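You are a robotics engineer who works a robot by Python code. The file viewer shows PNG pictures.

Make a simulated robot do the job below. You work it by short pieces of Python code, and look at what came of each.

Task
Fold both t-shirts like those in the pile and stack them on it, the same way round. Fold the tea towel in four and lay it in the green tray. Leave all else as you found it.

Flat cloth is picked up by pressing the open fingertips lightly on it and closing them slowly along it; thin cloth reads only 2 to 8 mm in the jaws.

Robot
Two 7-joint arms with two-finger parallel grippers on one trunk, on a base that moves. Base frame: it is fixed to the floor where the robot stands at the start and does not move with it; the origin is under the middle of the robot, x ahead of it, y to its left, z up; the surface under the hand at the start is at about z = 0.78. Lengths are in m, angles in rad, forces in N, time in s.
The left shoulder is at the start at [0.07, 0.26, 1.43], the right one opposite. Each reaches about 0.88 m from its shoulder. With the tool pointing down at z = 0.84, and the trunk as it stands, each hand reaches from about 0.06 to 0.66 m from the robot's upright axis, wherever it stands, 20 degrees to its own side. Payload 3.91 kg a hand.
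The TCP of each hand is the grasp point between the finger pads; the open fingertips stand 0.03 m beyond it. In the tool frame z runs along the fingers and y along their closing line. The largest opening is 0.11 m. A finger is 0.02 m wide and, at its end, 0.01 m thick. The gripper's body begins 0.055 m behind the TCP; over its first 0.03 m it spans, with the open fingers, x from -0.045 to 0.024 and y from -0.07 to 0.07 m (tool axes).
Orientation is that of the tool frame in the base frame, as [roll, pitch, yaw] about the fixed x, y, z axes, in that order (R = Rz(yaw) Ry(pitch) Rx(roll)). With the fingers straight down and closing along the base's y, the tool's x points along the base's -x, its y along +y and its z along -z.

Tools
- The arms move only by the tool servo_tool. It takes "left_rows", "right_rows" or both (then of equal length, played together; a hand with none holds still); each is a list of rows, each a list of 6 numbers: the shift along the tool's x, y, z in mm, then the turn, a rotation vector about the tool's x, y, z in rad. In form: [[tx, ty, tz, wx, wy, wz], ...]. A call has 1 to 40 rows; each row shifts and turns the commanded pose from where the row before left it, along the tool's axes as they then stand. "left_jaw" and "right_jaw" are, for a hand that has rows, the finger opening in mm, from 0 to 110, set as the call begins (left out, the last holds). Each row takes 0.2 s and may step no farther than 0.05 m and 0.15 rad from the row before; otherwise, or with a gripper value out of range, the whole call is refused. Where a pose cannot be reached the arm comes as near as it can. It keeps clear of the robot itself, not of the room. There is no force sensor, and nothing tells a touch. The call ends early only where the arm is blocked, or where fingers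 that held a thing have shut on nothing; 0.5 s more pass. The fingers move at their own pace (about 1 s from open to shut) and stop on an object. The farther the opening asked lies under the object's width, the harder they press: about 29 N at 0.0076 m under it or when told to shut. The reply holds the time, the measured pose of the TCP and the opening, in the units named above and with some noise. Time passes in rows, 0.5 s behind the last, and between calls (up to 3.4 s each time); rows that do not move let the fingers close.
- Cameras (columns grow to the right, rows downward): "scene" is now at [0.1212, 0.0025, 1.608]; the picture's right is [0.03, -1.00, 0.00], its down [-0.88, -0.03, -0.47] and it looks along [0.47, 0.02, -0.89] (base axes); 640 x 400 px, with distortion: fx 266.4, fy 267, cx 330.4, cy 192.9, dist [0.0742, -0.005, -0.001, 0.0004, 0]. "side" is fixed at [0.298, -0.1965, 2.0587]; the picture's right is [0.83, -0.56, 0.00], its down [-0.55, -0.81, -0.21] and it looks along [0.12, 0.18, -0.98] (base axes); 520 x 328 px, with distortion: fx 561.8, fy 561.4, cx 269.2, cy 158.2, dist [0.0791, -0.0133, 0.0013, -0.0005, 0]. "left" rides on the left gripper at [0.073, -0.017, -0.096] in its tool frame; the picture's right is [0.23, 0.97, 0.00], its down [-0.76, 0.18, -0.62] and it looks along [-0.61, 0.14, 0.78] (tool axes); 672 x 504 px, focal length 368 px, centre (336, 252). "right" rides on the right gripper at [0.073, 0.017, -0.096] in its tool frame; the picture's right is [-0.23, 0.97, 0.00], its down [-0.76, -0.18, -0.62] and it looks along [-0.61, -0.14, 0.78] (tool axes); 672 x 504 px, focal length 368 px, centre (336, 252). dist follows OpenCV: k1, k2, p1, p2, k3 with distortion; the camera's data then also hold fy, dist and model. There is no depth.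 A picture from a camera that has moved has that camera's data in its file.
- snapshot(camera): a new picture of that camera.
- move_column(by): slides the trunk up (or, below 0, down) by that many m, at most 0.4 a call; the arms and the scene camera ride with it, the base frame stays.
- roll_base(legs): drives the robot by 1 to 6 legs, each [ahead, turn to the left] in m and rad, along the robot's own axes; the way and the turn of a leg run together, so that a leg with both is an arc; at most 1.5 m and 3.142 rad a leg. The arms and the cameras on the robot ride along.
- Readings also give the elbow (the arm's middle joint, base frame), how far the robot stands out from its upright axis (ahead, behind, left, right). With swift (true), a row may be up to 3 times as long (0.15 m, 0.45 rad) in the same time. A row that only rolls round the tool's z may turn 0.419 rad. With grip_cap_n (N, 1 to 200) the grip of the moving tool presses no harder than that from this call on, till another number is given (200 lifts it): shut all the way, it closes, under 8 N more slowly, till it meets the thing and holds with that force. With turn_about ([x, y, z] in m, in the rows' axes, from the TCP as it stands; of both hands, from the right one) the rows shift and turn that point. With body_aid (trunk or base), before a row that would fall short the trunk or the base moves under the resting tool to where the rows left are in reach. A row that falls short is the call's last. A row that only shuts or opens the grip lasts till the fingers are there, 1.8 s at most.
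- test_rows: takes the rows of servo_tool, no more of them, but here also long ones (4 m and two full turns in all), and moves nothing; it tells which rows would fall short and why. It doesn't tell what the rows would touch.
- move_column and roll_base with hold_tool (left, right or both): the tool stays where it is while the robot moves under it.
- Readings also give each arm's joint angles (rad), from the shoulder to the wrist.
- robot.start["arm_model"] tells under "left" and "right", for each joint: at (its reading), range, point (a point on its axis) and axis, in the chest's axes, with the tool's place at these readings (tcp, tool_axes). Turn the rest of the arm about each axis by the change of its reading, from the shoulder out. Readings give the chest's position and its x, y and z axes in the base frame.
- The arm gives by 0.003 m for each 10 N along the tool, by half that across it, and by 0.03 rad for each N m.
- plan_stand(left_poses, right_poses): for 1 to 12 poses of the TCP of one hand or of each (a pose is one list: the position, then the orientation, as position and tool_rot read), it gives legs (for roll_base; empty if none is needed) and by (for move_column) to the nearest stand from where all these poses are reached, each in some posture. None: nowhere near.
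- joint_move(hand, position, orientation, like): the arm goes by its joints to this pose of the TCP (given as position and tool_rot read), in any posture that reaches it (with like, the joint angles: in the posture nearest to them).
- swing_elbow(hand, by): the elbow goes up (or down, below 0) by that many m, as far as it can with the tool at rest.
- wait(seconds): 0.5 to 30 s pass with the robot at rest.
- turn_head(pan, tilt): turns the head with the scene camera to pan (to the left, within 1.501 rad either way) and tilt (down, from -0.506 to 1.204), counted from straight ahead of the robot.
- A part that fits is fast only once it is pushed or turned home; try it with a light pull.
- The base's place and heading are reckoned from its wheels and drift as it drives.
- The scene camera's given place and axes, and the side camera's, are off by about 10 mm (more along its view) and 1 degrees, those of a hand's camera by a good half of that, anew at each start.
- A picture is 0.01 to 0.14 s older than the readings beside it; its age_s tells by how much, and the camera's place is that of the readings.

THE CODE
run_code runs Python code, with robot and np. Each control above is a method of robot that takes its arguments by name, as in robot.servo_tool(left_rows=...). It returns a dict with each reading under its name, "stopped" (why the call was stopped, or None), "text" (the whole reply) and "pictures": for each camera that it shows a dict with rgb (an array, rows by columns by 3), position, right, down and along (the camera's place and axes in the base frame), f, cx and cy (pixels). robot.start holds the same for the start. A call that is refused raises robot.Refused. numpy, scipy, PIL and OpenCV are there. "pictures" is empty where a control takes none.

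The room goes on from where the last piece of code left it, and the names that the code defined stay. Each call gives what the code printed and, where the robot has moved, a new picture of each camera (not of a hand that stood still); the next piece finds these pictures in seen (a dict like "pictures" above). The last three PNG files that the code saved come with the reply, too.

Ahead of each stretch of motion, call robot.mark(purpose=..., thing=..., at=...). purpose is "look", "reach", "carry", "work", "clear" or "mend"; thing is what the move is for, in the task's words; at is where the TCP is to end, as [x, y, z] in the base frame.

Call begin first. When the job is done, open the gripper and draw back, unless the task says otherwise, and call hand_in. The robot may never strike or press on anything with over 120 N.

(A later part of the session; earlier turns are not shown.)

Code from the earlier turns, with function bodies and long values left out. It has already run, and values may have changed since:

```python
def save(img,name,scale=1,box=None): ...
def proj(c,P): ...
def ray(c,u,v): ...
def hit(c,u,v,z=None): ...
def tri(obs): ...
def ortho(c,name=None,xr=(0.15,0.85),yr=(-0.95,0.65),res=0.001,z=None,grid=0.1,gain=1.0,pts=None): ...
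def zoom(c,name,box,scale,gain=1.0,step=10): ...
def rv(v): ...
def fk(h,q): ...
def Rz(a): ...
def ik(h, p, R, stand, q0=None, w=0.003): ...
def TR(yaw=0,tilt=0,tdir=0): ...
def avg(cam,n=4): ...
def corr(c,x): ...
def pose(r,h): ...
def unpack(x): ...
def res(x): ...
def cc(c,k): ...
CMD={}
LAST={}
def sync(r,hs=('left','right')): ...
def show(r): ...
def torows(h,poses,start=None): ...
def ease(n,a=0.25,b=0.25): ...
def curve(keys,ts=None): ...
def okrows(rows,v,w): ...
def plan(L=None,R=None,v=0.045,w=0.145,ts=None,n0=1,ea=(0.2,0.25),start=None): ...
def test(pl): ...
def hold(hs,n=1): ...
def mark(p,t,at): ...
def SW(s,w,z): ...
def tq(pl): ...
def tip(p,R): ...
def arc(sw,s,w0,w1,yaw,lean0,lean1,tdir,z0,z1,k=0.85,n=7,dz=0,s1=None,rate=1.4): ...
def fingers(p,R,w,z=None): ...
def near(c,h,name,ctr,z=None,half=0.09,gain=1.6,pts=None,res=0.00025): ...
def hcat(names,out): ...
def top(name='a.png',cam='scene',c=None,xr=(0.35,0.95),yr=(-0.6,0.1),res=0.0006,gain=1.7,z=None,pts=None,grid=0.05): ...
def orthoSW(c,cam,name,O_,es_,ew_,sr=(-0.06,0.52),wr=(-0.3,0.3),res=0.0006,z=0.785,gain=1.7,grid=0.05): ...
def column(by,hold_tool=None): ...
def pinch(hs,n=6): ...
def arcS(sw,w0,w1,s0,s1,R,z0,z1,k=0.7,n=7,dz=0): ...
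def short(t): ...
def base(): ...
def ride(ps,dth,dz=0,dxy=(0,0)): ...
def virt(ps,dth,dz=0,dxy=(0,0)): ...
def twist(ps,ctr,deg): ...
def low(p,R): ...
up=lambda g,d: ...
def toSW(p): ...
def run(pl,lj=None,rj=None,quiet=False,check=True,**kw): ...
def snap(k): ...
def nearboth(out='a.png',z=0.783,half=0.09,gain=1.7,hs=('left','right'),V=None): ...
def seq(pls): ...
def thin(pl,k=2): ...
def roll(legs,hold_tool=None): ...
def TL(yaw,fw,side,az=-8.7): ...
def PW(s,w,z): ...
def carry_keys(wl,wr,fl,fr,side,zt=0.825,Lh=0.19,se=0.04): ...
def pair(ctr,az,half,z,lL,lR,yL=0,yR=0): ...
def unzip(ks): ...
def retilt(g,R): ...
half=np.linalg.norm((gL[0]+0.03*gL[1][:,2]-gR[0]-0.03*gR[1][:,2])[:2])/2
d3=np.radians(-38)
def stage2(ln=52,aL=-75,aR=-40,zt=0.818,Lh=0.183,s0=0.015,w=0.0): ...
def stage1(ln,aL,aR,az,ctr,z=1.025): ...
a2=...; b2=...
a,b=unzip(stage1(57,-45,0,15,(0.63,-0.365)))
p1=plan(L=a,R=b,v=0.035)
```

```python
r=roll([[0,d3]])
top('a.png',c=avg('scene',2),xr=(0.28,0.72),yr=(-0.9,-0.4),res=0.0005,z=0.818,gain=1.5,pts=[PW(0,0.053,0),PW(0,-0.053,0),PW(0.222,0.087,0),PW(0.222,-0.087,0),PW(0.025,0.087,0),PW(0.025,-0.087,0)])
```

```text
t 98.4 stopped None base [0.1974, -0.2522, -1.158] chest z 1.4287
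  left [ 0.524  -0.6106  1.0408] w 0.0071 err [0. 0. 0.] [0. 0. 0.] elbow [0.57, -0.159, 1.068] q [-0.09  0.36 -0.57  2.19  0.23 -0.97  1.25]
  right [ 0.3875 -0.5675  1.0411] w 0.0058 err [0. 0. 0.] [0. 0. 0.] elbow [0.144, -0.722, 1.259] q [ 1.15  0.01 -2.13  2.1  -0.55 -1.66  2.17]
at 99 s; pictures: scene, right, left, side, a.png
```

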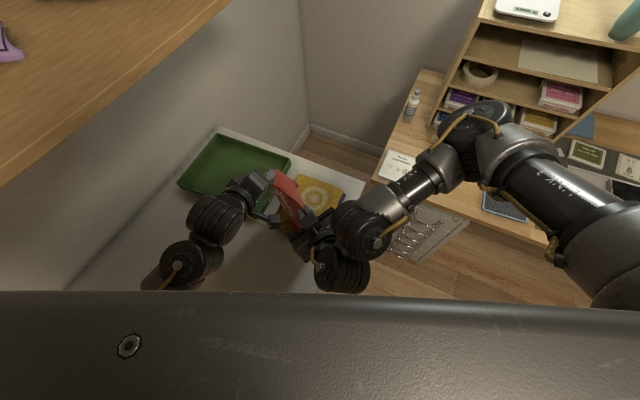

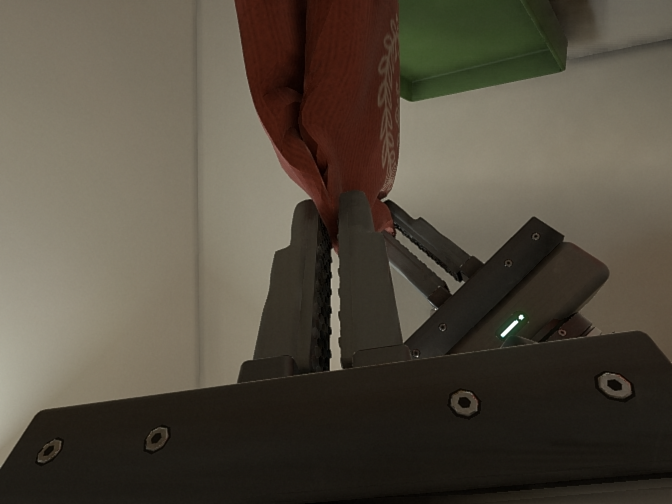

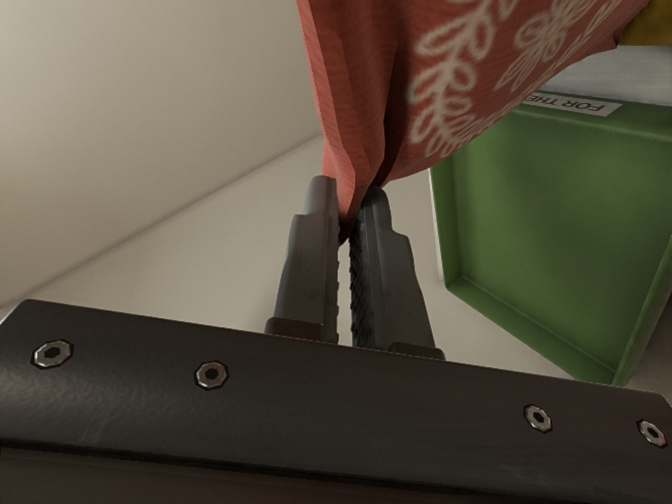

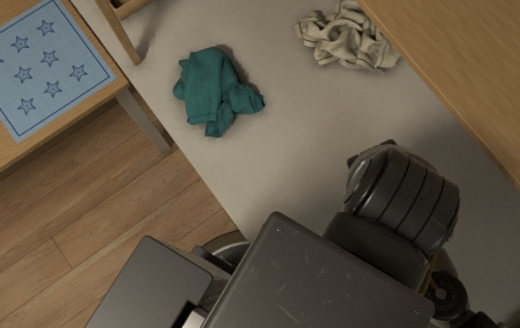

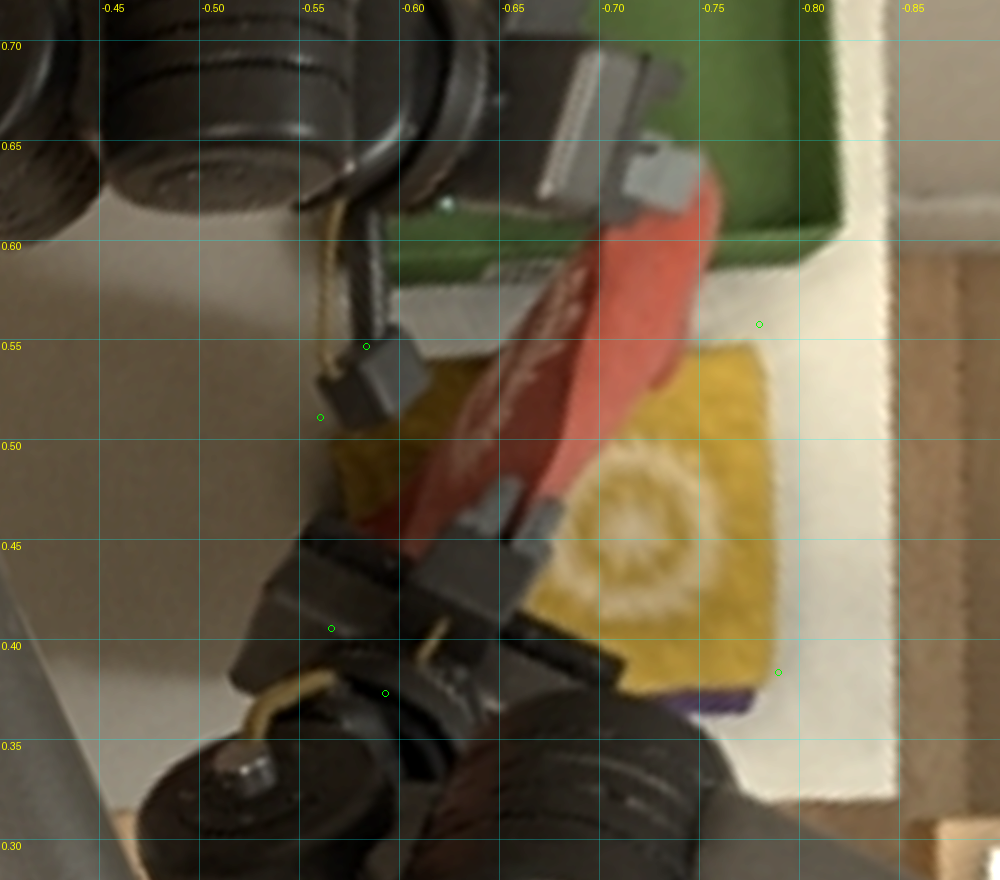

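```python
cs=cc(seen['scene'],'scene'); cl=cc(seen['left'],'left')
for nm,u,v,z_ in (('side table corner',371,178,0.78),('edge',545,247,0.78),('unit foot',430,127,0.78),('unit foot2',555,143,0.78),('unit top',478,20,1.15),('unit top',478,20,1.25)): print(nm,hit(cs,u,v,z_))
tL=CMD['left'][0]+0.03*CMD['left'][1][:,2]; tR=CMD['right'][0]+0.03*CMD['right'][1][:,2]; print(tL,tR)
u_=(tL-tR)/np.linalg.norm(tL-tR); n_=np.array([-u_[1],u_[0],0])
for off in (0,0.015,0.03):
    d=ray(cl,617,47); t=((tL+off*n_-cl['position'])@n_)/(d@n_); p=cl['position']+t*d; print(off,p,(p-tL)@u_)
zoom(seen['left'],'a.png',(450,0,672,150),5,1.8,20)
zoom(avg('scene'),'b.png',(250,160,360,260),9,1.8,10)
```

```text
side table corner [ 0.3136 -0.8953  0.78  ]
edge [-0.2585 -0.8915  0.78  ]
unit foot [ 0.1873 -1.2225  0.78  ]
unit foot2 [-0.2532 -1.3372  0.78  ]
unit top [ 0.2007 -1.2751  1.15  ]
unit top [ 0.2095 -1.0758  1.25  ]
[ 0.5269 -0.6356  1.0245] [ 0.4071 -0.5832  1.0247]
0 [ 0.5388 -0.6408  0.8334] 0.0133041050271798
0.015 [ 0.5153 -0.6142  0.8926] -0.019005343629635955
0.03 [ 0.4918 -0.5875  0.9518] -0.05131479228645204
at 100 s; pictures: a.png, b.png
```

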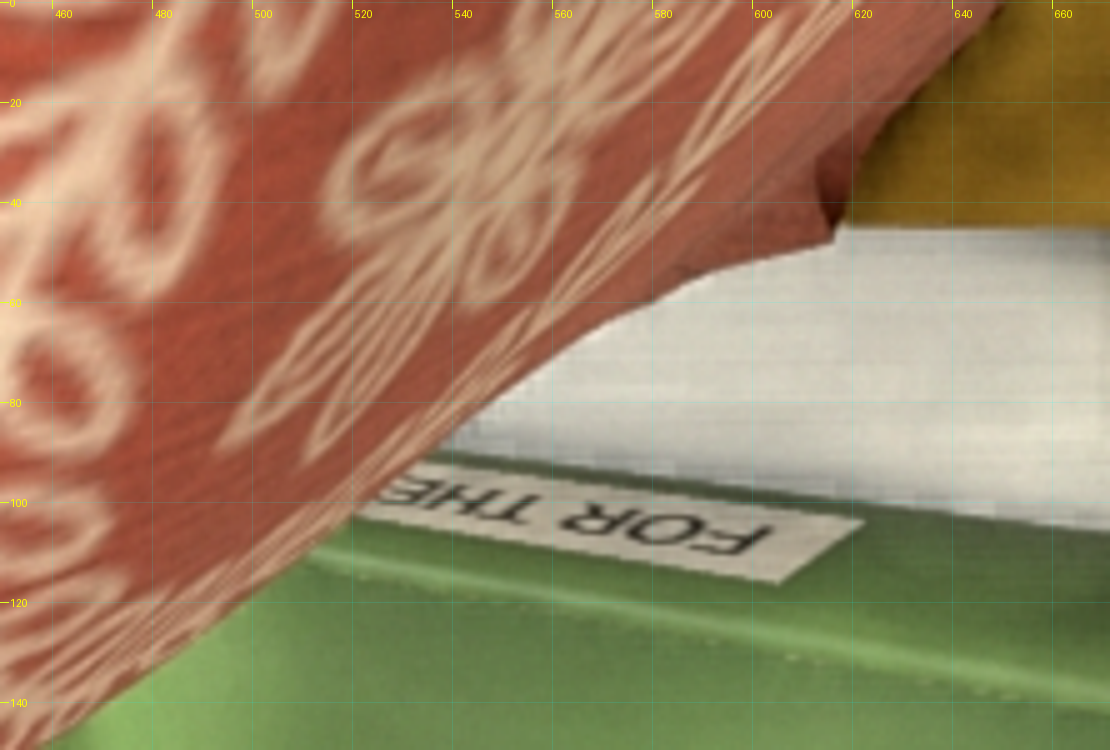

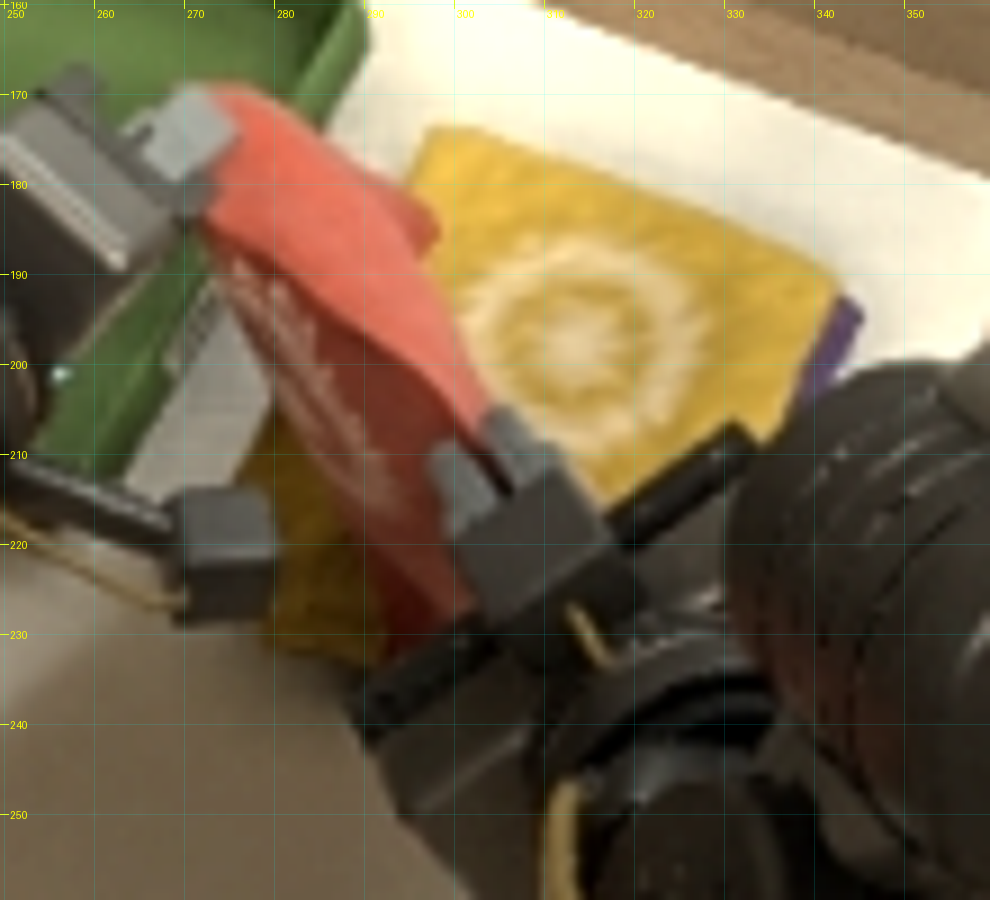

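```python
def rel(p): return np.round([(p-tL)@u_,(p-tL)@n_,p[2]-tL[2]],3)
for z_ in (0.98,0.94,0.90,0.86,0.84): print(z_,'right bit',rel(hit(cs,298.5,185,z_)),'left low',rel(hit(cs,292,232,z_)),rel(hit(cs,290,220,z_)))
cr=cc(seen['right'],'right')
for u,v in ((235,0),(303,0),(398,0),(252,105)):
    d=ray(cr,u,v); print(u,v,[rel(cr['position']+d*t) for t in (0.1,0.14,0.2,0.26)])
for u,v in ((296,0),(410,0),(645,0)):
    d=ray(cl,u,v); print('L',u,v,[rel(cl['position']+d*t) for t in (0.1,0.14,0.2,0.26)])
```

```text
0.98 right bit [-0.046 -0.048 -0.045] left low [-0.142  0.047 -0.045] [-0.113  0.031 -0.045]
0.94 right bit [-0.026 -0.059 -0.085] left low [-0.127  0.041 -0.085] [-0.097  0.025 -0.085]
0.9 right bit [-0.005 -0.071 -0.125] left low [-0.112  0.036 -0.125] [-0.08   0.018 -0.125]
0.86 right bit [ 0.016 -0.082 -0.165] left low [-0.098  0.03  -0.165] [-0.064  0.012 -0.165]
0.84 right bit [ 0.026 -0.088 -0.185] left low [-0.09   0.027 -0.185] [-0.055  0.008 -0.185]
235 0 [array([-0.196, -0.008, -0.045]), array([-0.165, -0.026, -0.063]), array([-0.119, -0.052, -0.092]), array([-0.072, -0.078, -0.12 ])]
303 0 [array([-0.19 ,  0.006, -0.046]), array([-0.157, -0.006, -0.066]), array([-0.108, -0.024, -0.095]), array([-0.058, -0.042, -0.124])]
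398 0 [array([-0.186,  0.026, -0.047]), array([-0.151,  0.023, -0.066]), array([-0.099,  0.017, -0.095]), array([-0.047,  0.012, -0.124])]
252 105 [array([-0.187, -0.008, -0.025]), array([-0.153, -0.026, -0.036]), array([-0.101, -0.052, -0.052]), array([-0.05 , -0.078, -0.069])]
L 296 0 [array([-0.071, -0.013,  0.007]), array([-0.051, -0.043, -0.011]), array([-0.022, -0.088, -0.038]), array([ 0.007, -0.133, -0.065])]
L 410 0 [array([-0.071,  0.002, -0.013]), array([-0.052, -0.021, -0.039]), array([-0.023, -0.057, -0.078]), array([ 0.006, -0.092, -0.117])]
L 645 0 [array([-0.079,  0.038, -0.037]), array([-0.064,  0.029, -0.073]), array([-0.04 ,  0.015, -0.126]), array([-0.016,  0.001, -0.179])]
at 100 s; pictures: none, as the robot has not moved
```

```python
PO=np.array([0.4505,-0.565])
for lL,lR in (((28,-75),(36,-15)),((33,-75),(40,-20)),((38,-75),(44,-30))):
    k=pair(PW(-0.005,0,0),3,half,1.02,lL,lR)
    pa=plan(L=[k[0]],R=[k[1]],v=0.02,w=0.1); t=tq(pa); print(lL,lR,len(pa['left']),short(t))
    q,e,pts_=ik('left',*k[0],(*base(),1.4287),q0=LAST['left_joint angles']); print(np.round(q,2),e,pts_[3])
```

```text
(28, -75) (36, -15) 9 left: row 5, 6, 7, 8 (row 5: the arm can't take that pose from this posture; short by 0.008 m and 0.07 rad; another posture of the arm reaches the last pose; )
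[ 0.    0.31 -0.58  2.36  0.17 -1.75  1.71] 0.00011216701457450907 [ 0.5657 -0.1966  1.0634]
(33, -75) (40, -20) 8 left: row 5, 6, 7 (row 5: the arm can't take that pose from this posture; short by 0.011 m and 0.105 rad; another posture of the arm reaches the last pose; )
[-0.03  0.37 -0.58  2.37  0.03 -1.63  1.88] 0.00021756656646226342 [ 0.5804 -0.1775  1.0691]
(38, -75) (44, -30) 8 left: row 5, 6, 7 (row 5: the arm would meet the robot's body; short by 0.004 m and 0.035 rad; another posture of the arm reaches the last pose; )
[-0.04  0.43 -0.54  2.39 -0.32 -1.53  2.24] 0.0005953619125879144 [ 0.5987 -0.166   1.0769]
at 100 s; pictures: scene, side
```

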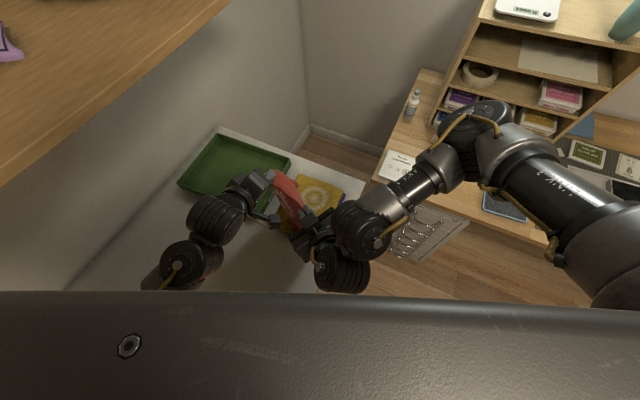

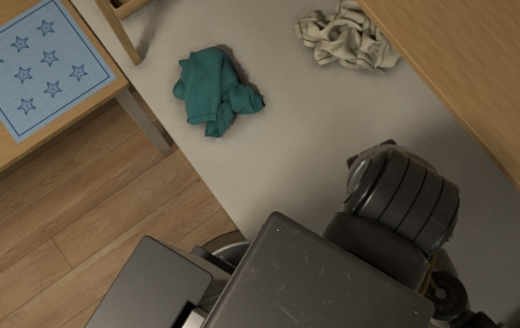

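```python
for s0,z_ in ((-0.02,1.005),(0.0,1.005),(0.015,1.01)):
  for lL,yL in (((30,-75),-25),((40,-75),-20),((40,-60),-10),((50,-70),0),((25,-60),-10)):
    k=pair(PW(s0,0,0),3,half,z_,lL,(42,-25),yL=yL)
    pa=plan(L=[k[0]],R=[k[1]],v=0.03,w=0.14); t=tq(pa); print(s0,z_,lL,yL,short(t)[:130])
```

```text
-0.02 1.005 (30, -75) -25 left: row 3, 4, 5 (row 3: the arm can't take that pose from this posture; short by 0.015 m and 0.087 rad; another posture of the a
-0.02 1.005 (40, -75) -20 left: row 4 (row 4: the arm would meet the robot's body; short by 0.01 m and 0.035 rad; another posture of the arm reaches the las
-0.02 1.005 (40, -60) -10 left: row 3, 4, 5 (row 3: the arm would meet the robot's body; short by 0.007 m and 0.035 rad; another posture of the arm reaches 
-0.02 1.005 (50, -70) 0 every row is in reach
-0.02 1.005 (25, -60) -10 left: row 3, 4, 5, 6 (row 3: the arm can't take that pose from this posture; short by 0.014 m and 0.105 rad; another posture of th
0.0 1.005 (30, -75) -25 every row is in reach
0.0 1.005 (40, -75) -20 left: row 4 (row 4: the arm would meet the robot's body; short by 0.008 m and 0.035 rad; another posture of the arm reaches the la
0.0 1.005 (40, -60) -10 left: row 3, 4, 5 (row 3: the arm would meet the robot's body; short by 0.004 m and 0.035 rad; another posture of the arm reaches 
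0.0 1.005 (50, -70) 0 every row is in reach
0.0 1.005 (25, -60) -10 left: row 3, 4, 5, 6 (row 3: the arm can't take that pose from this posture; short by 0.011 m and 0.105 rad; another posture of th
0.015 1.01 (30, -75) -25 every row is in reach
0.015 1.01 (40, -75) -20 left: row 4, 5 (row 4: the arm would meet the robot's body; short by 0.007 m and 0.035 rad; another posture of the arm reaches the
0.015 1.01 (40, -60) -10 left: row 3, 4, 5 (row 3: the arm would meet the robot's body; short by 0.003 m and 0.035 rad; another posture of the arm reaches 
0.015 1.01 (50, -70) 0 every row is in reach
0.015 1.01 (25, -60) -10 left: row 3, 4, 5 (row 3: the arm can't take that pose from this posture; short by 0.008 m and 0.105 rad; another posture of the a
at 100 s; pictures: scene, side
```

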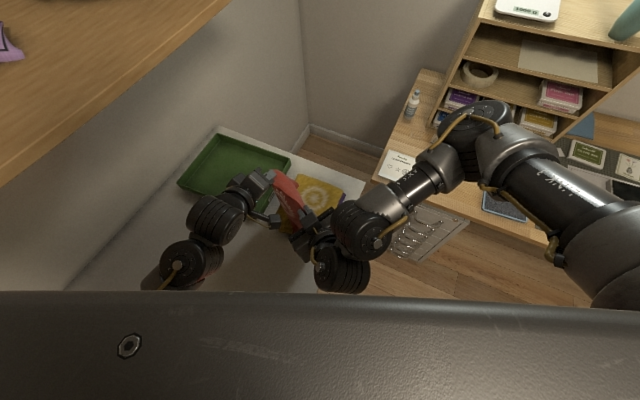

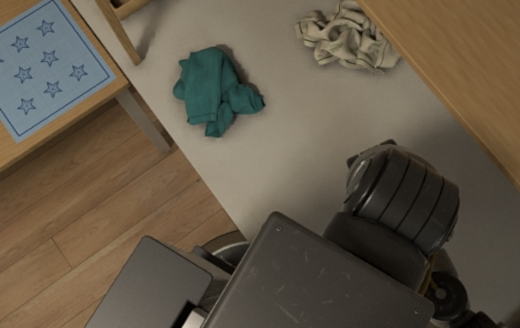

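```python
def stage2(s0=-0.005,zt=0.818,Lh=0.18,lL0=(26,-75),yL=-8):
    ks=[pair(PW(s0,0,0),3,half,1.02,lL0,(36,-15),yL=yL)]
    for s_,z_,lL,lR in ((0.03,0.995,(24,-75),(35,-12)),(0.10,0.965,(20,-70),(33,-8)),(0.155,0.91,(16,-65),(30,-4)),(0.186,0.845,(12,-55),(28,0))):
        ks.append(pair(PW(s_,0,0),3,half,z_,lL,lR,yL=yL*0.5))
    return ks
for dd in (10,14,18):
    d=np.radians(dd); a2,b2=unzip(stage2())
    st2={h:ride([CMD[h]],d)[0] for h in CMD}
    pa=plan(L=a2[:1],R=b2[:1],start=st2,v=0.03); pb=plan(L=a2[1:],R=b2[1:],start={'left':a2[0],'right':b2[0]},v=0.03)
    print(dd,len(pa['left']),len(pb['left']),short(tq({h:virt(o,d) for h,o in seq([pa,pb]).items()})))
    for k in (a2[0],a2[-1]):
        q,e,pts_=ik('left',*k,(*base()[:2],base()[2]+d,1.4287),q0=LAST['left_joint angles']); print('   ',np.round(q,2),round(e,4),pts_[3])
```

```text
10 6 13 left: row 15 (row 15: the arm would meet the robot's body; short by 0.007 m and 0.0 rad; another posture of the arm reaches the last pose; )
right: row 11, 12, 13, 14, 15, 16, 17, 18, 19 (row 11: the arm would meet the robot's body; short by 0.018 m and 0.017 rad; another posture of the arm reaches the last pose; )
    [ 0.12  0.16 -0.67  2.22  0.19 -1.79  1.42] 0.0001 [ 0.5269 -0.2001  1.058 ]
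    [ 0.57 -0.27 -0.51  0.79  0.16 -1.23  1.38] 0.0002 [ 0.4766 -0.4102  1.1388]
14 5 13 left: row 17 (row 17: the arm would meet the robot's body; short by 0.006 m and 0.0 rad; another posture of the arm reaches the last pose; )
right: row 11, 12, 13, 14, 15, 16, 17, 18 (row 11: the arm would meet the robot's body; short by 0.007 m and 0.0 rad; another posture of the arm reaches the last pose; )
    [ 0.15  0.11 -0.7   2.17  0.19 -1.78  1.37] 0.0001 [ 0.5122 -0.1982  1.0582]
    [ 0.63 -0.34 -0.53  0.63  0.13 -1.16  1.4 ] 0.0003 [ 0.4729 -0.417   1.1616]
18 6 13 left: row 12, 13, 14, 15, 16, 17, 18, 19 (row 12: the arm would meet the robot's body; short by 0.011 m and 0.017 rad; the last pose is in reach with the trunk moved by -0.1 m; )
right: row 13, 14, 15, 16, 17, 18, 19 (row 13: the arm would meet the robot's body; short by 0.016 m and 0.017 rad; another posture of the arm reaches the last pose; )
    [ 0.17  0.06 -0.72  2.11  0.18 -1.77  1.33] 0.0001 [ 0.4973 -0.1966  1.0594]
    [ 0.76 -0.37 -0.71  0.42 -0.24 -1.03  1.82] 0.0038 [ 0.4913 -0.4262  1.1953]
at 100 s; pictures: scene, side
```

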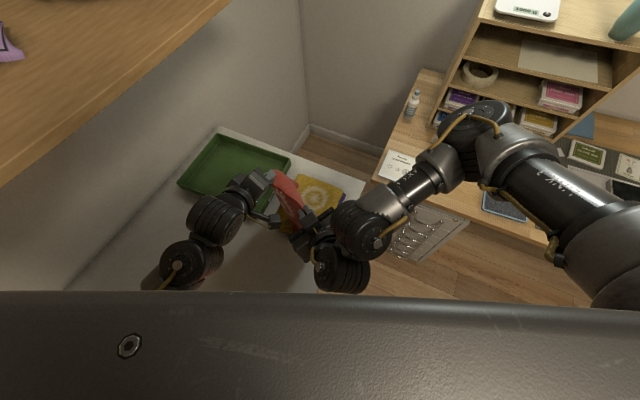

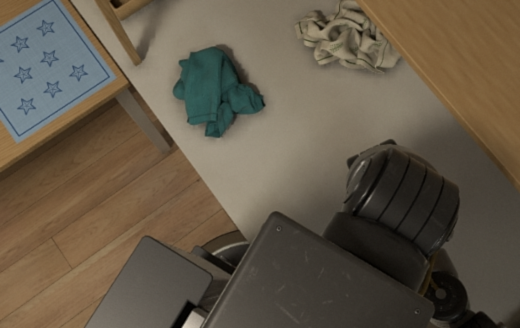

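```python
def stage2(LL,LR,s0=-0.005,yL=-8,yR=0):
    ks=[]
    for (s_,z_),lL,lR in zip(((s0,1.02),(0.03,0.995),(0.10,0.965),(0.155,0.91),(0.186,0.845)),LL,LR):
        ks.append(pair(PW(s_,0,0),3,half,z_,lL,lR,yL=yL,yR=yR))
    return ks
LL=[(26,-75),(25,-75),(22,-75),(20,-72),(18,-70)]
for dd in (9,13):
  for LR,yR in (([(40,-35),(40,-35),(36,-28),(32,-18),(28,-10)],0),([(36,-15),(35,-12),(33,-8),(30,-4),(28,0)],-20),([(38,-30),(36,-30),(32,-30),(26,-25),(22,-20)],-15)):
    d=np.radians(dd); a2,b2=unzip(stage2(LL,LR,yR=yR))
    st2={h:ride([CMD[h]],d)[0] for h in CMD}
    pa=plan(L=a2[:1],R=b2[:1],start=st2,v=0.03); pb=plan(L=a2[1:],R=b2[1:],start={'left':a2[0],'right':b2[0]},v=0.03)
    print(dd,LR[0],yR,len(pa['left']),len(pb['left']),short(tq({h:virt(o,d) for h,o in seq([pa,pb]).items()})))
```

```text
9 (40, -35) 0 6 13 left: row 15 (row 15: the arm would meet the robot's body; short by 0.018 m and 0.017 rad; another posture of the arm reaches the last pose; )
9 (36, -15) -20 6 12 left: row 14 (row 14: the arm would meet the robot's body; short by 0.009 m and 0.0 rad; another posture of the arm reaches the last pose; )
right: row 11, 12, 13, 14, 15, 16, 17, 18 (row 11: the arm would meet the robot's body; short by 0.029 m and 0.017 rad; another posture of the arm reaches the last pose; )
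9 (38, -30) -15 6 12 left: row 14 (row 14: the arm would meet the robot's body; short by 0.009 m and 0.0 rad; another posture of the arm reaches the last pose; )
13 (40, -35) 0 5 13 every row is in reach
13 (36, -15) -20 5 12 right: row 11, 12, 13, 14, 15, 16, 17 (row 11: the arm would meet the robot's body; short by 0.028 m and 0.017 rad; another posture of the arm reaches the last pose; )
13 (38, -30) -15 5 12 every row is in reach
at 100 s; pictures: scene, side
```

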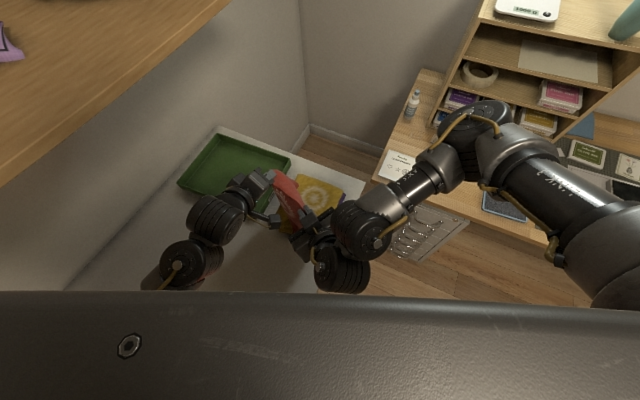

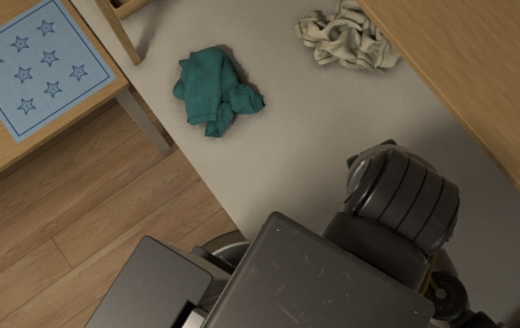

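```python
LR=[(38,-30),(36,-30),(32,-30),(26,-25),(22,-20)]
mark('carry','red t-shirt',PW(0.186,-0.066,0.87))
r=roll([[0,np.radians(13)]])
a2,b2=unzip(stage2(LL,LR,yR=-15))
pa=plan(L=a2[:1],R=b2[:1],v=0.025)
r=run(pa)
top('a.png',c=avg('scene',2),xr=(0.28,0.72),yr=(-0.9,-0.4),res=0.0005,z=0.818,gain=1.5,pts=[PW(0,0.053,0),PW(0,-0.053,0),PW(0.222,0.087,0),PW(0.222,-0.087,0),PW(0.025,0.087,0),PW(0.025,-0.087,0)])
```

```text
t 101.3 stopped None base [0.1976, -0.2493, -0.931] chest z 1.4287
  left [ 0.5962 -0.5274  1.0407] w 0.0071 err [0. 0. 0.] [0. 0. 0.] elbow [0.539, -0.077, 1.068] q [-0.09  0.36 -0.57  2.19  0.23 -0.97  1.24]
  right [ 0.4537 -0.5162  1.0414] w 0.0058 err [0. 0. 0.] [0. 0. 0.] elbow [0.252, -0.722, 1.259] q [ 1.15  0.01 -2.13  2.1  -0.55 -1.66  2.17]
t 103.9 stopped None base [0.1976, -0.2494, -0.931] chest z 1.4287
  left [ 0.511  -0.5447  1.0471] w 0.0068 err [-1.4 -0.8  0.1] [-0.001 -0.003  0.002] elbow [0.635, -0.245, 1.111] q [ 0.5   0.33 -1.29  2.17  0.98 -1.82  1.24]
  right [ 0.3674 -0.555   1.0436] w 0.0058 err [-1.2 -0.8 -0. ] [-0.002 -0.002  0.001] elbow [0.049, -0.713, 1.142] q [ 0.63  0.44 -1.58  2.33 -0.02 -1.64  0.96]
at 104 s; pictures: scene, right, left, side, a.png
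```

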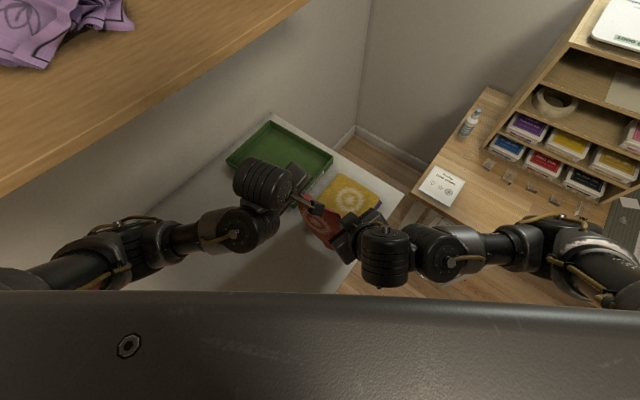

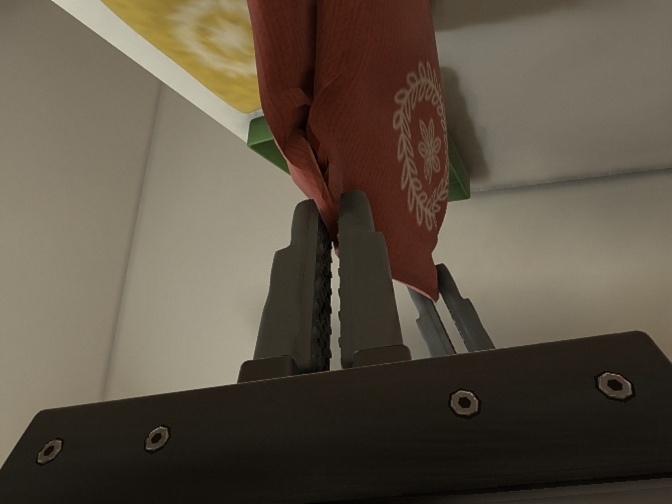

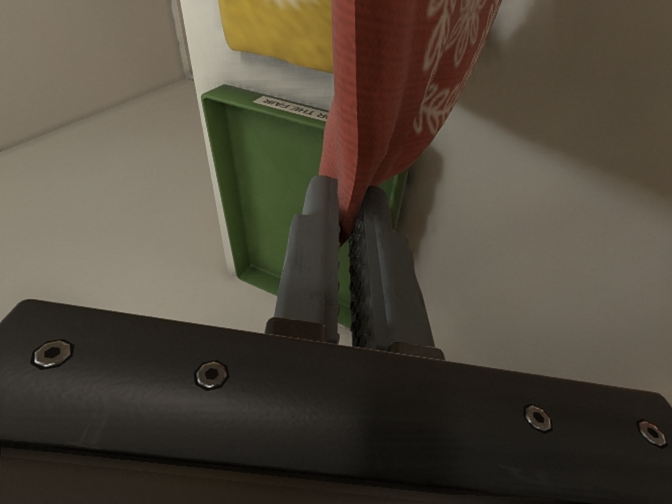

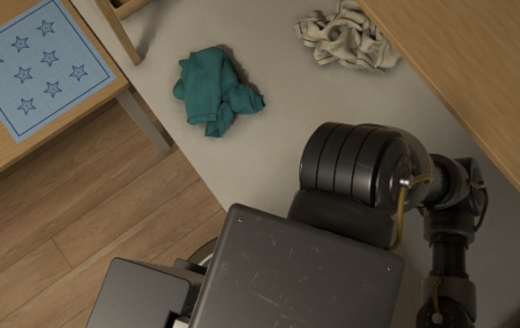

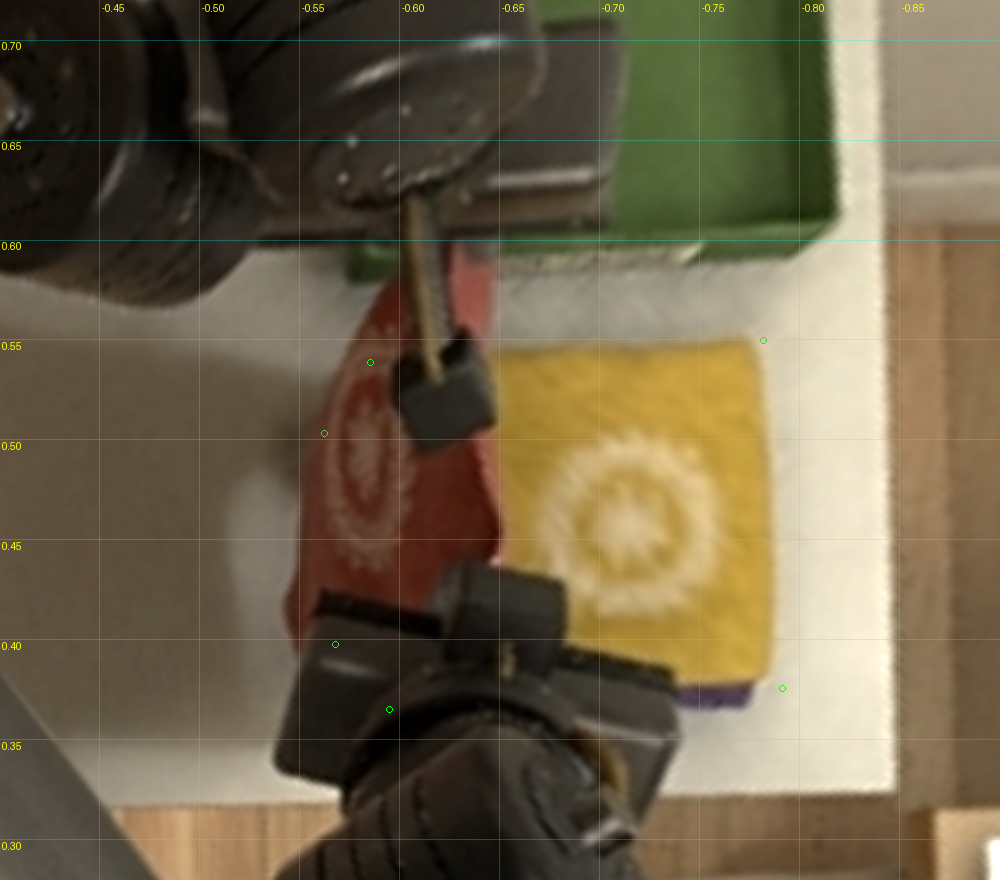

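```python
PO=np.array([0.453,-0.562])
ks=[pair(PW(s_,0,0),3,half,z_,lL,lR,yL=-8,yR=-15) for (s_,z_),lL,lR in zip(((0.008,0.994),(0.05,0.987),(0.11,0.958),(0.16,0.905),(0.188,0.842)),[(26,-75),(25,-75),(22,-75),(20,-72),(17,-70)],[(38,-30),(36,-30),(32,-30),(26,-25),(22,-20)])]
a2,b2=unzip(ks); pb=plan(L=a2,R=b2,v=0.022); print(len(pb['left']),short(tq(pb)))
mark('carry','red t-shirt',b2[-1][0])
r=run(pb)
pilepts=lambda:[PW(0,0.053,0),PW(0,-0.053,0),PW(0.222,0.087,0),PW(0.222,-0.087,0),PW(0.025,0.087,0),PW(0.025,-0.087,0)]
top('a.png',c=avg('scene',2),xr=(0.28,0.72),yr=(-0.9,-0.4),res=0.0005,z=0.83,gain=1.5,pts=pilepts())
```

```text
19 every row is in reach
t 110.6 stopped None base [0.1976, -0.2494, -0.931] chest z 1.4286
  left [ 0.5251 -0.7381  0.8713] w 0.0068 err [-0.9 -0.1  0.6] [-0.005  0.002  0.   ] elbow [0.496, -0.384, 1.131] q [ 0.55 -0.22 -0.6   0.84 -0.11 -1.13  1.58]
  right [ 0.3874 -0.7497  0.8705] w 0.0058 err [ 0.2 -0.4  0.7] [ 0.002 -0.007 -0.005] elbow [0.112, -0.499, 1.059] q [ 0.12 -0.12  0.    1.5  -0.34 -1.28 -0.38]
at 111 s; pictures: scene, right, left, side, a.png
```

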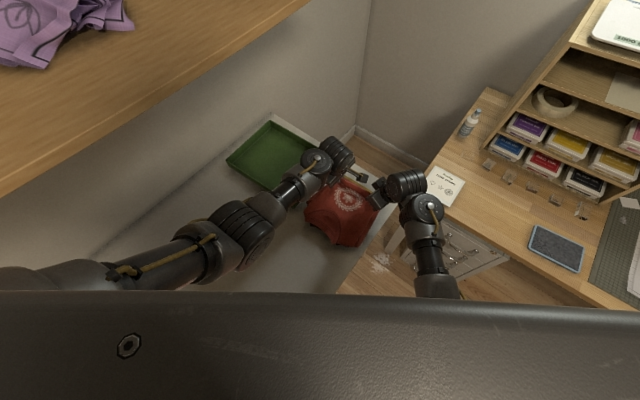

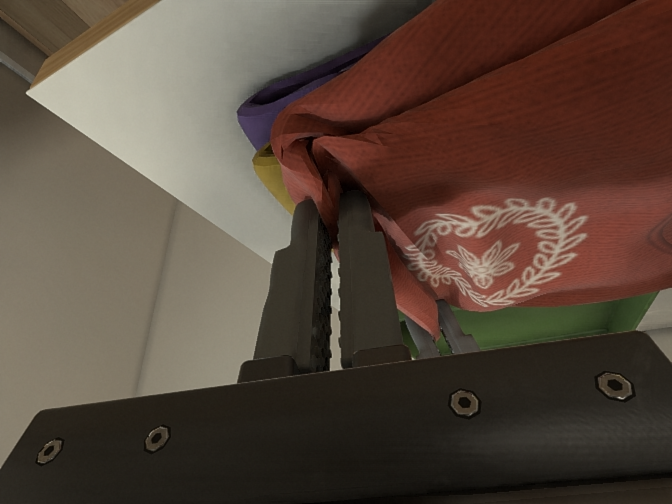

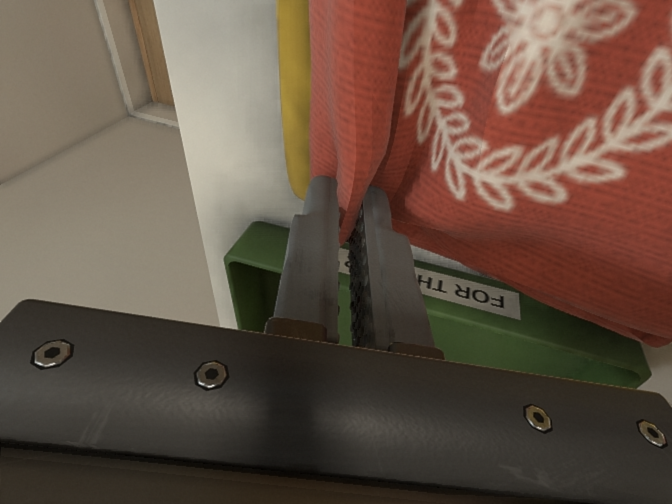

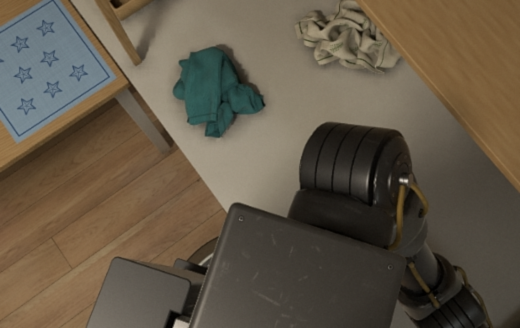

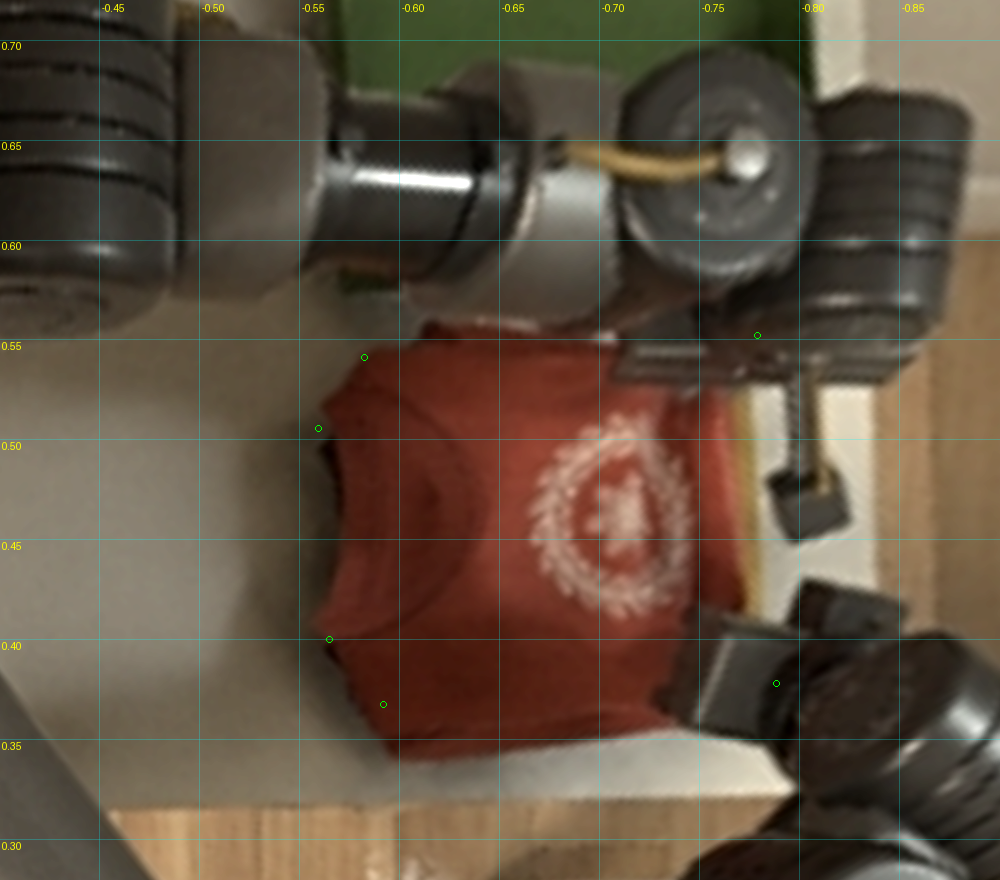

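```python
ks=[pair(PW(0.215,0,0),3,half,0.85,(20,-70),(24,-25),yL=-8,yR=-15),pair(PW(0.225,0,0),3,half+0.005,0.875,(24,-70),(26,-28),yL=-8,yR=-15),pair(PW(0.20,0,0),3,half+0.03,0.93,(26,-70),(30,-35),yL=-8,yR=-15)]
a2,b2=unzip(ks); p1=plan(L=a2,R=b2,v=0.025)
pl_=seq([{h:[up(CMD[h],0.002),up(CMD[h],0.005)] for h in CMD},p1]); t=tq(pl_); print(short(t))
if t.startswith('every'):
    mark('clear','red t-shirt',b2[-1][0])
    r=run(pl_,lj=40,rj=40,grip_cap_n=200)
    top('a.png',c=avg('scene',3),xr=(0.28,0.72),yr=(-0.9,-0.4),res=0.0005,z=0.835,gain=1.7,pts=pilepts())
```

```text
every row is in reach
t 116.5 stopped None base [0.1976, -0.2494, -0.931] chest z 1.4284
  left [ 0.5551 -0.745   0.9559] w 0.0398 err [ 0.  -0.7 -1.1] [ 0.001 -0.002 -0.003] elbow [0.523, -0.356, 1.116] q [ 0.52 -0.12 -0.59  1.22 -0.18 -1.28  1.64]
  right [ 0.3564 -0.7591  0.9549] w 0.0398 err [ 0.3 -1.  -1.1] [0.003 0.005 0.001] elbow [0.088, -0.474, 1.053] q [ 0.03 -0.11  0.02  1.86 -0.39 -1.38 -0.37]
at 117 s; pictures: scene, right, left, side, a.png
```

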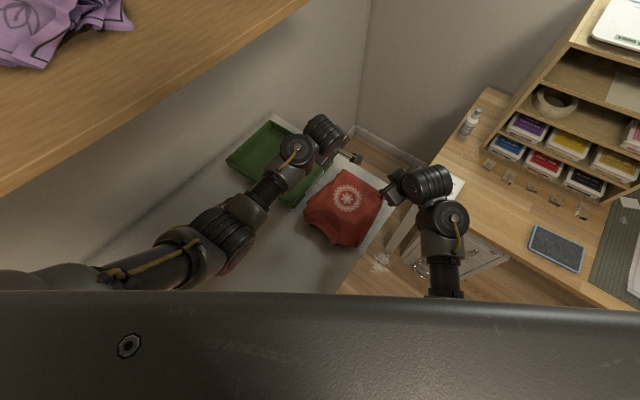

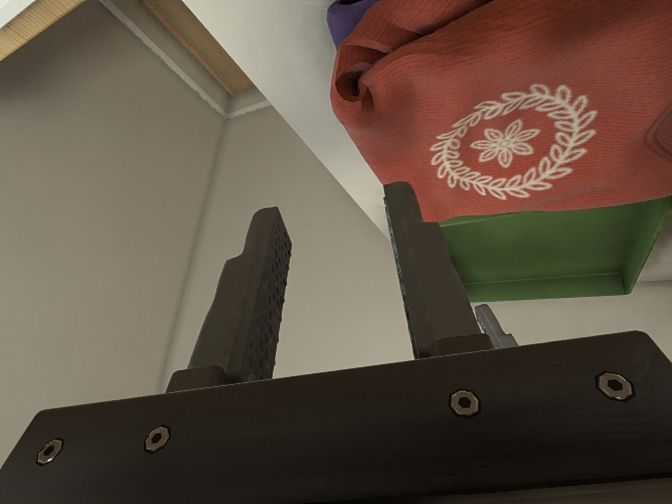

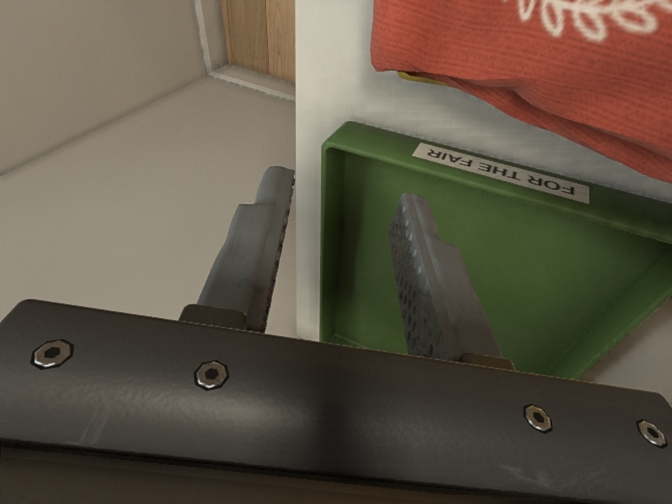

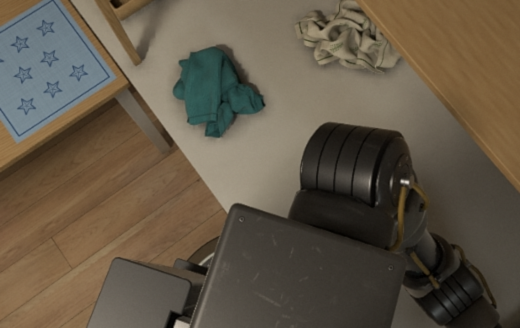

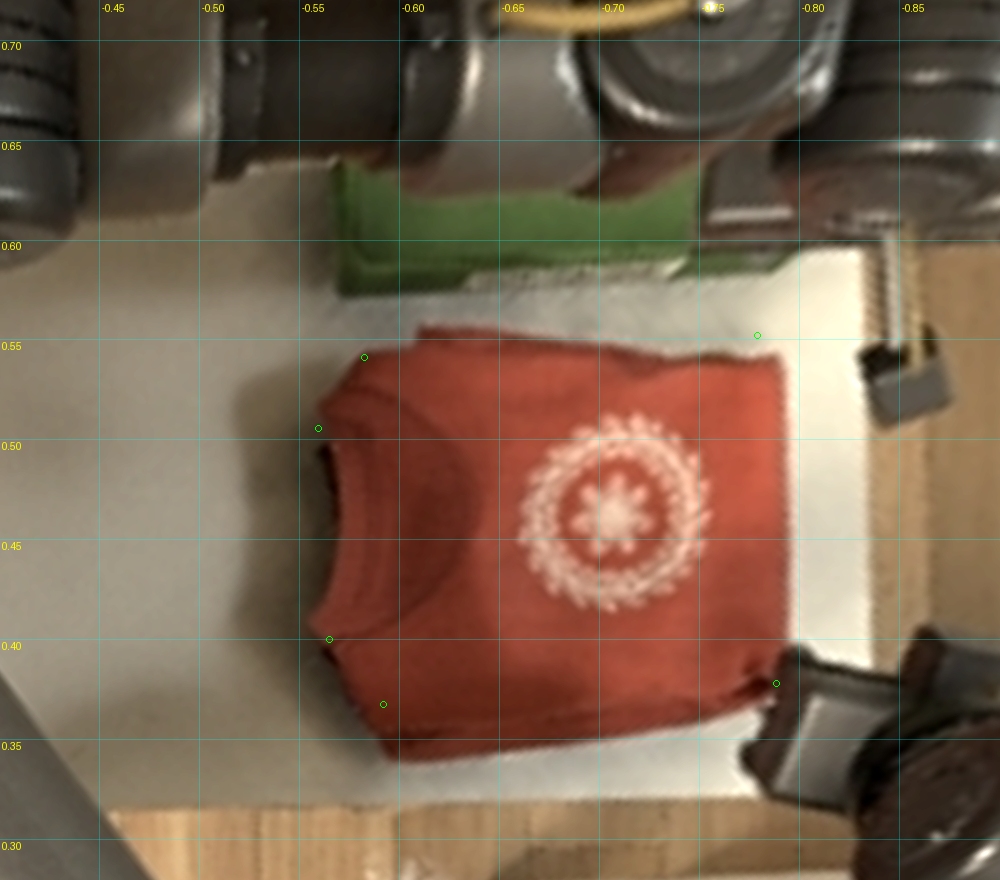

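```python
hR=tip(PW(0.07,-0.15,0.875),TR(3,25,3)); hL=tip(PW(0.075,0.122,0.885),TR(3,10,-80))
pl_=plan(L=[hL],R=[hR],v=0.035); t=tq(pl_); print(short(t))
print(short(tq(seq([pl_,{'left':[tip(PW(0.075,0.122,0.815),TR(3,10,-80)),tip(PW(0.075,0.095,0.82),TR(3,10,-80))],'right':[tip(PW(0.07,-0.135,0.815),TR(3,15,3)),tip(PW(0.07,-0.09,0.82),TR(3,15,3))]}]))))
if t.startswith('every'):
    mark('reach','red t-shirt',hR[0])
    r=run(pl_,lj=40,rj=50)
```

```text
every row is in reach
every row is in reach
t 119.8 stopped None base [0.1976, -0.2494, -0.931] chest z 1.4291
  left [ 0.578  -0.6254  0.9142] w 0.0398 err [-0.  -0.4 -0.3] [ 0.     0.004 -0.002] elbow [0.487, -0.296, 1.079] q [ 0.3  -0.12 -0.27  1.42 -0.28 -1.57  1.55]
  right [ 0.2939 -0.6418  0.9021] w 0.0496 err [-0.5 -1.  -0.1] [-0.     0.     0.001] elbow [-0.062, -0.629, 1.099] q [ 0.15  0.52 -0.62  1.91 -1.11 -0.88  0.92]
at 120 s; pictures: scene, right, left, side
```

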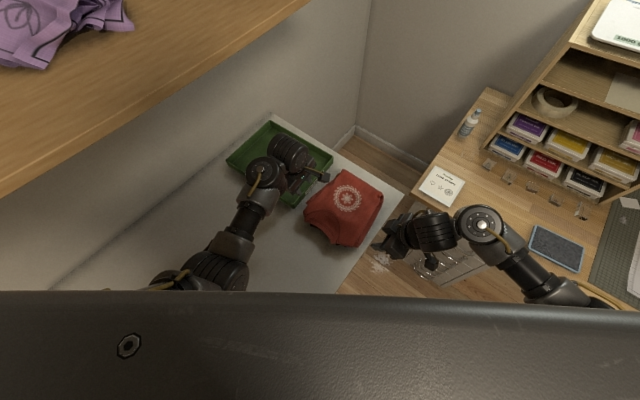

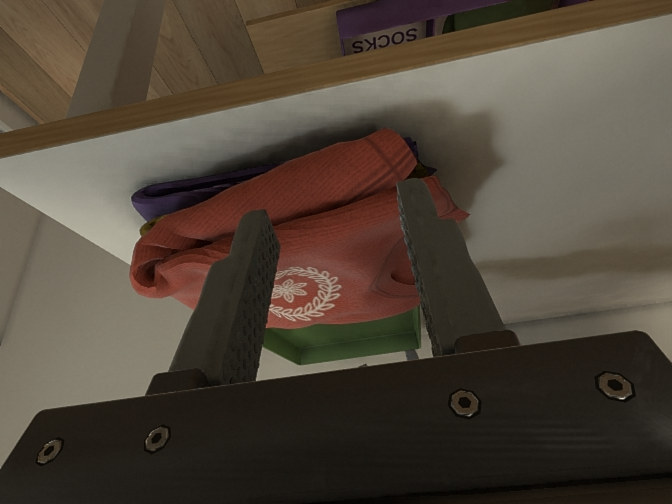

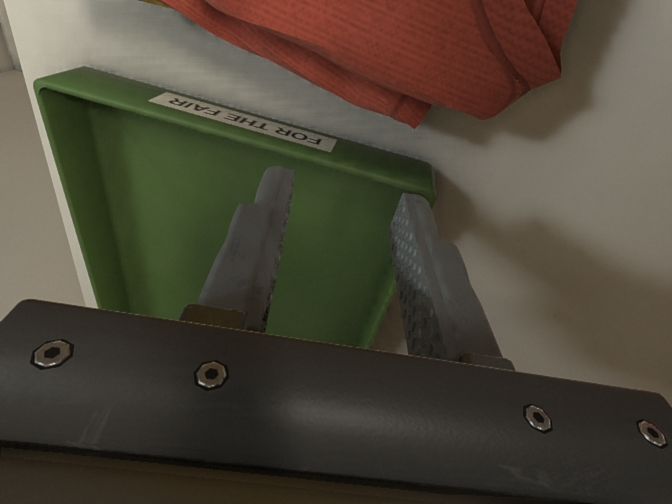

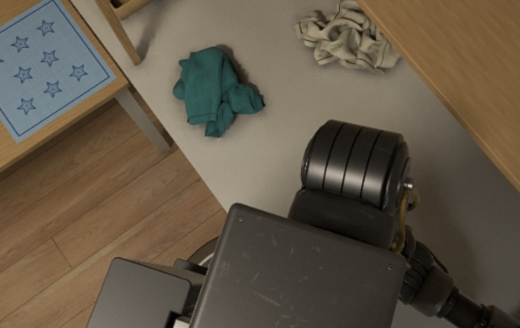

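```python
S4=avg('scene',4); R4=avg('right',2); L4=avg('left',2)
zoom(R4,'a.png',(110,100,490,340),3.5,2.0,20)
zoom(S4,'b.png',(295,160,395,255),10,1.8,10)
zoom(L4,'c.png',(150,0,600,200),3,1.8,20)
```

```text
at 120 s; pictures: a.png, b.png, c.png
```

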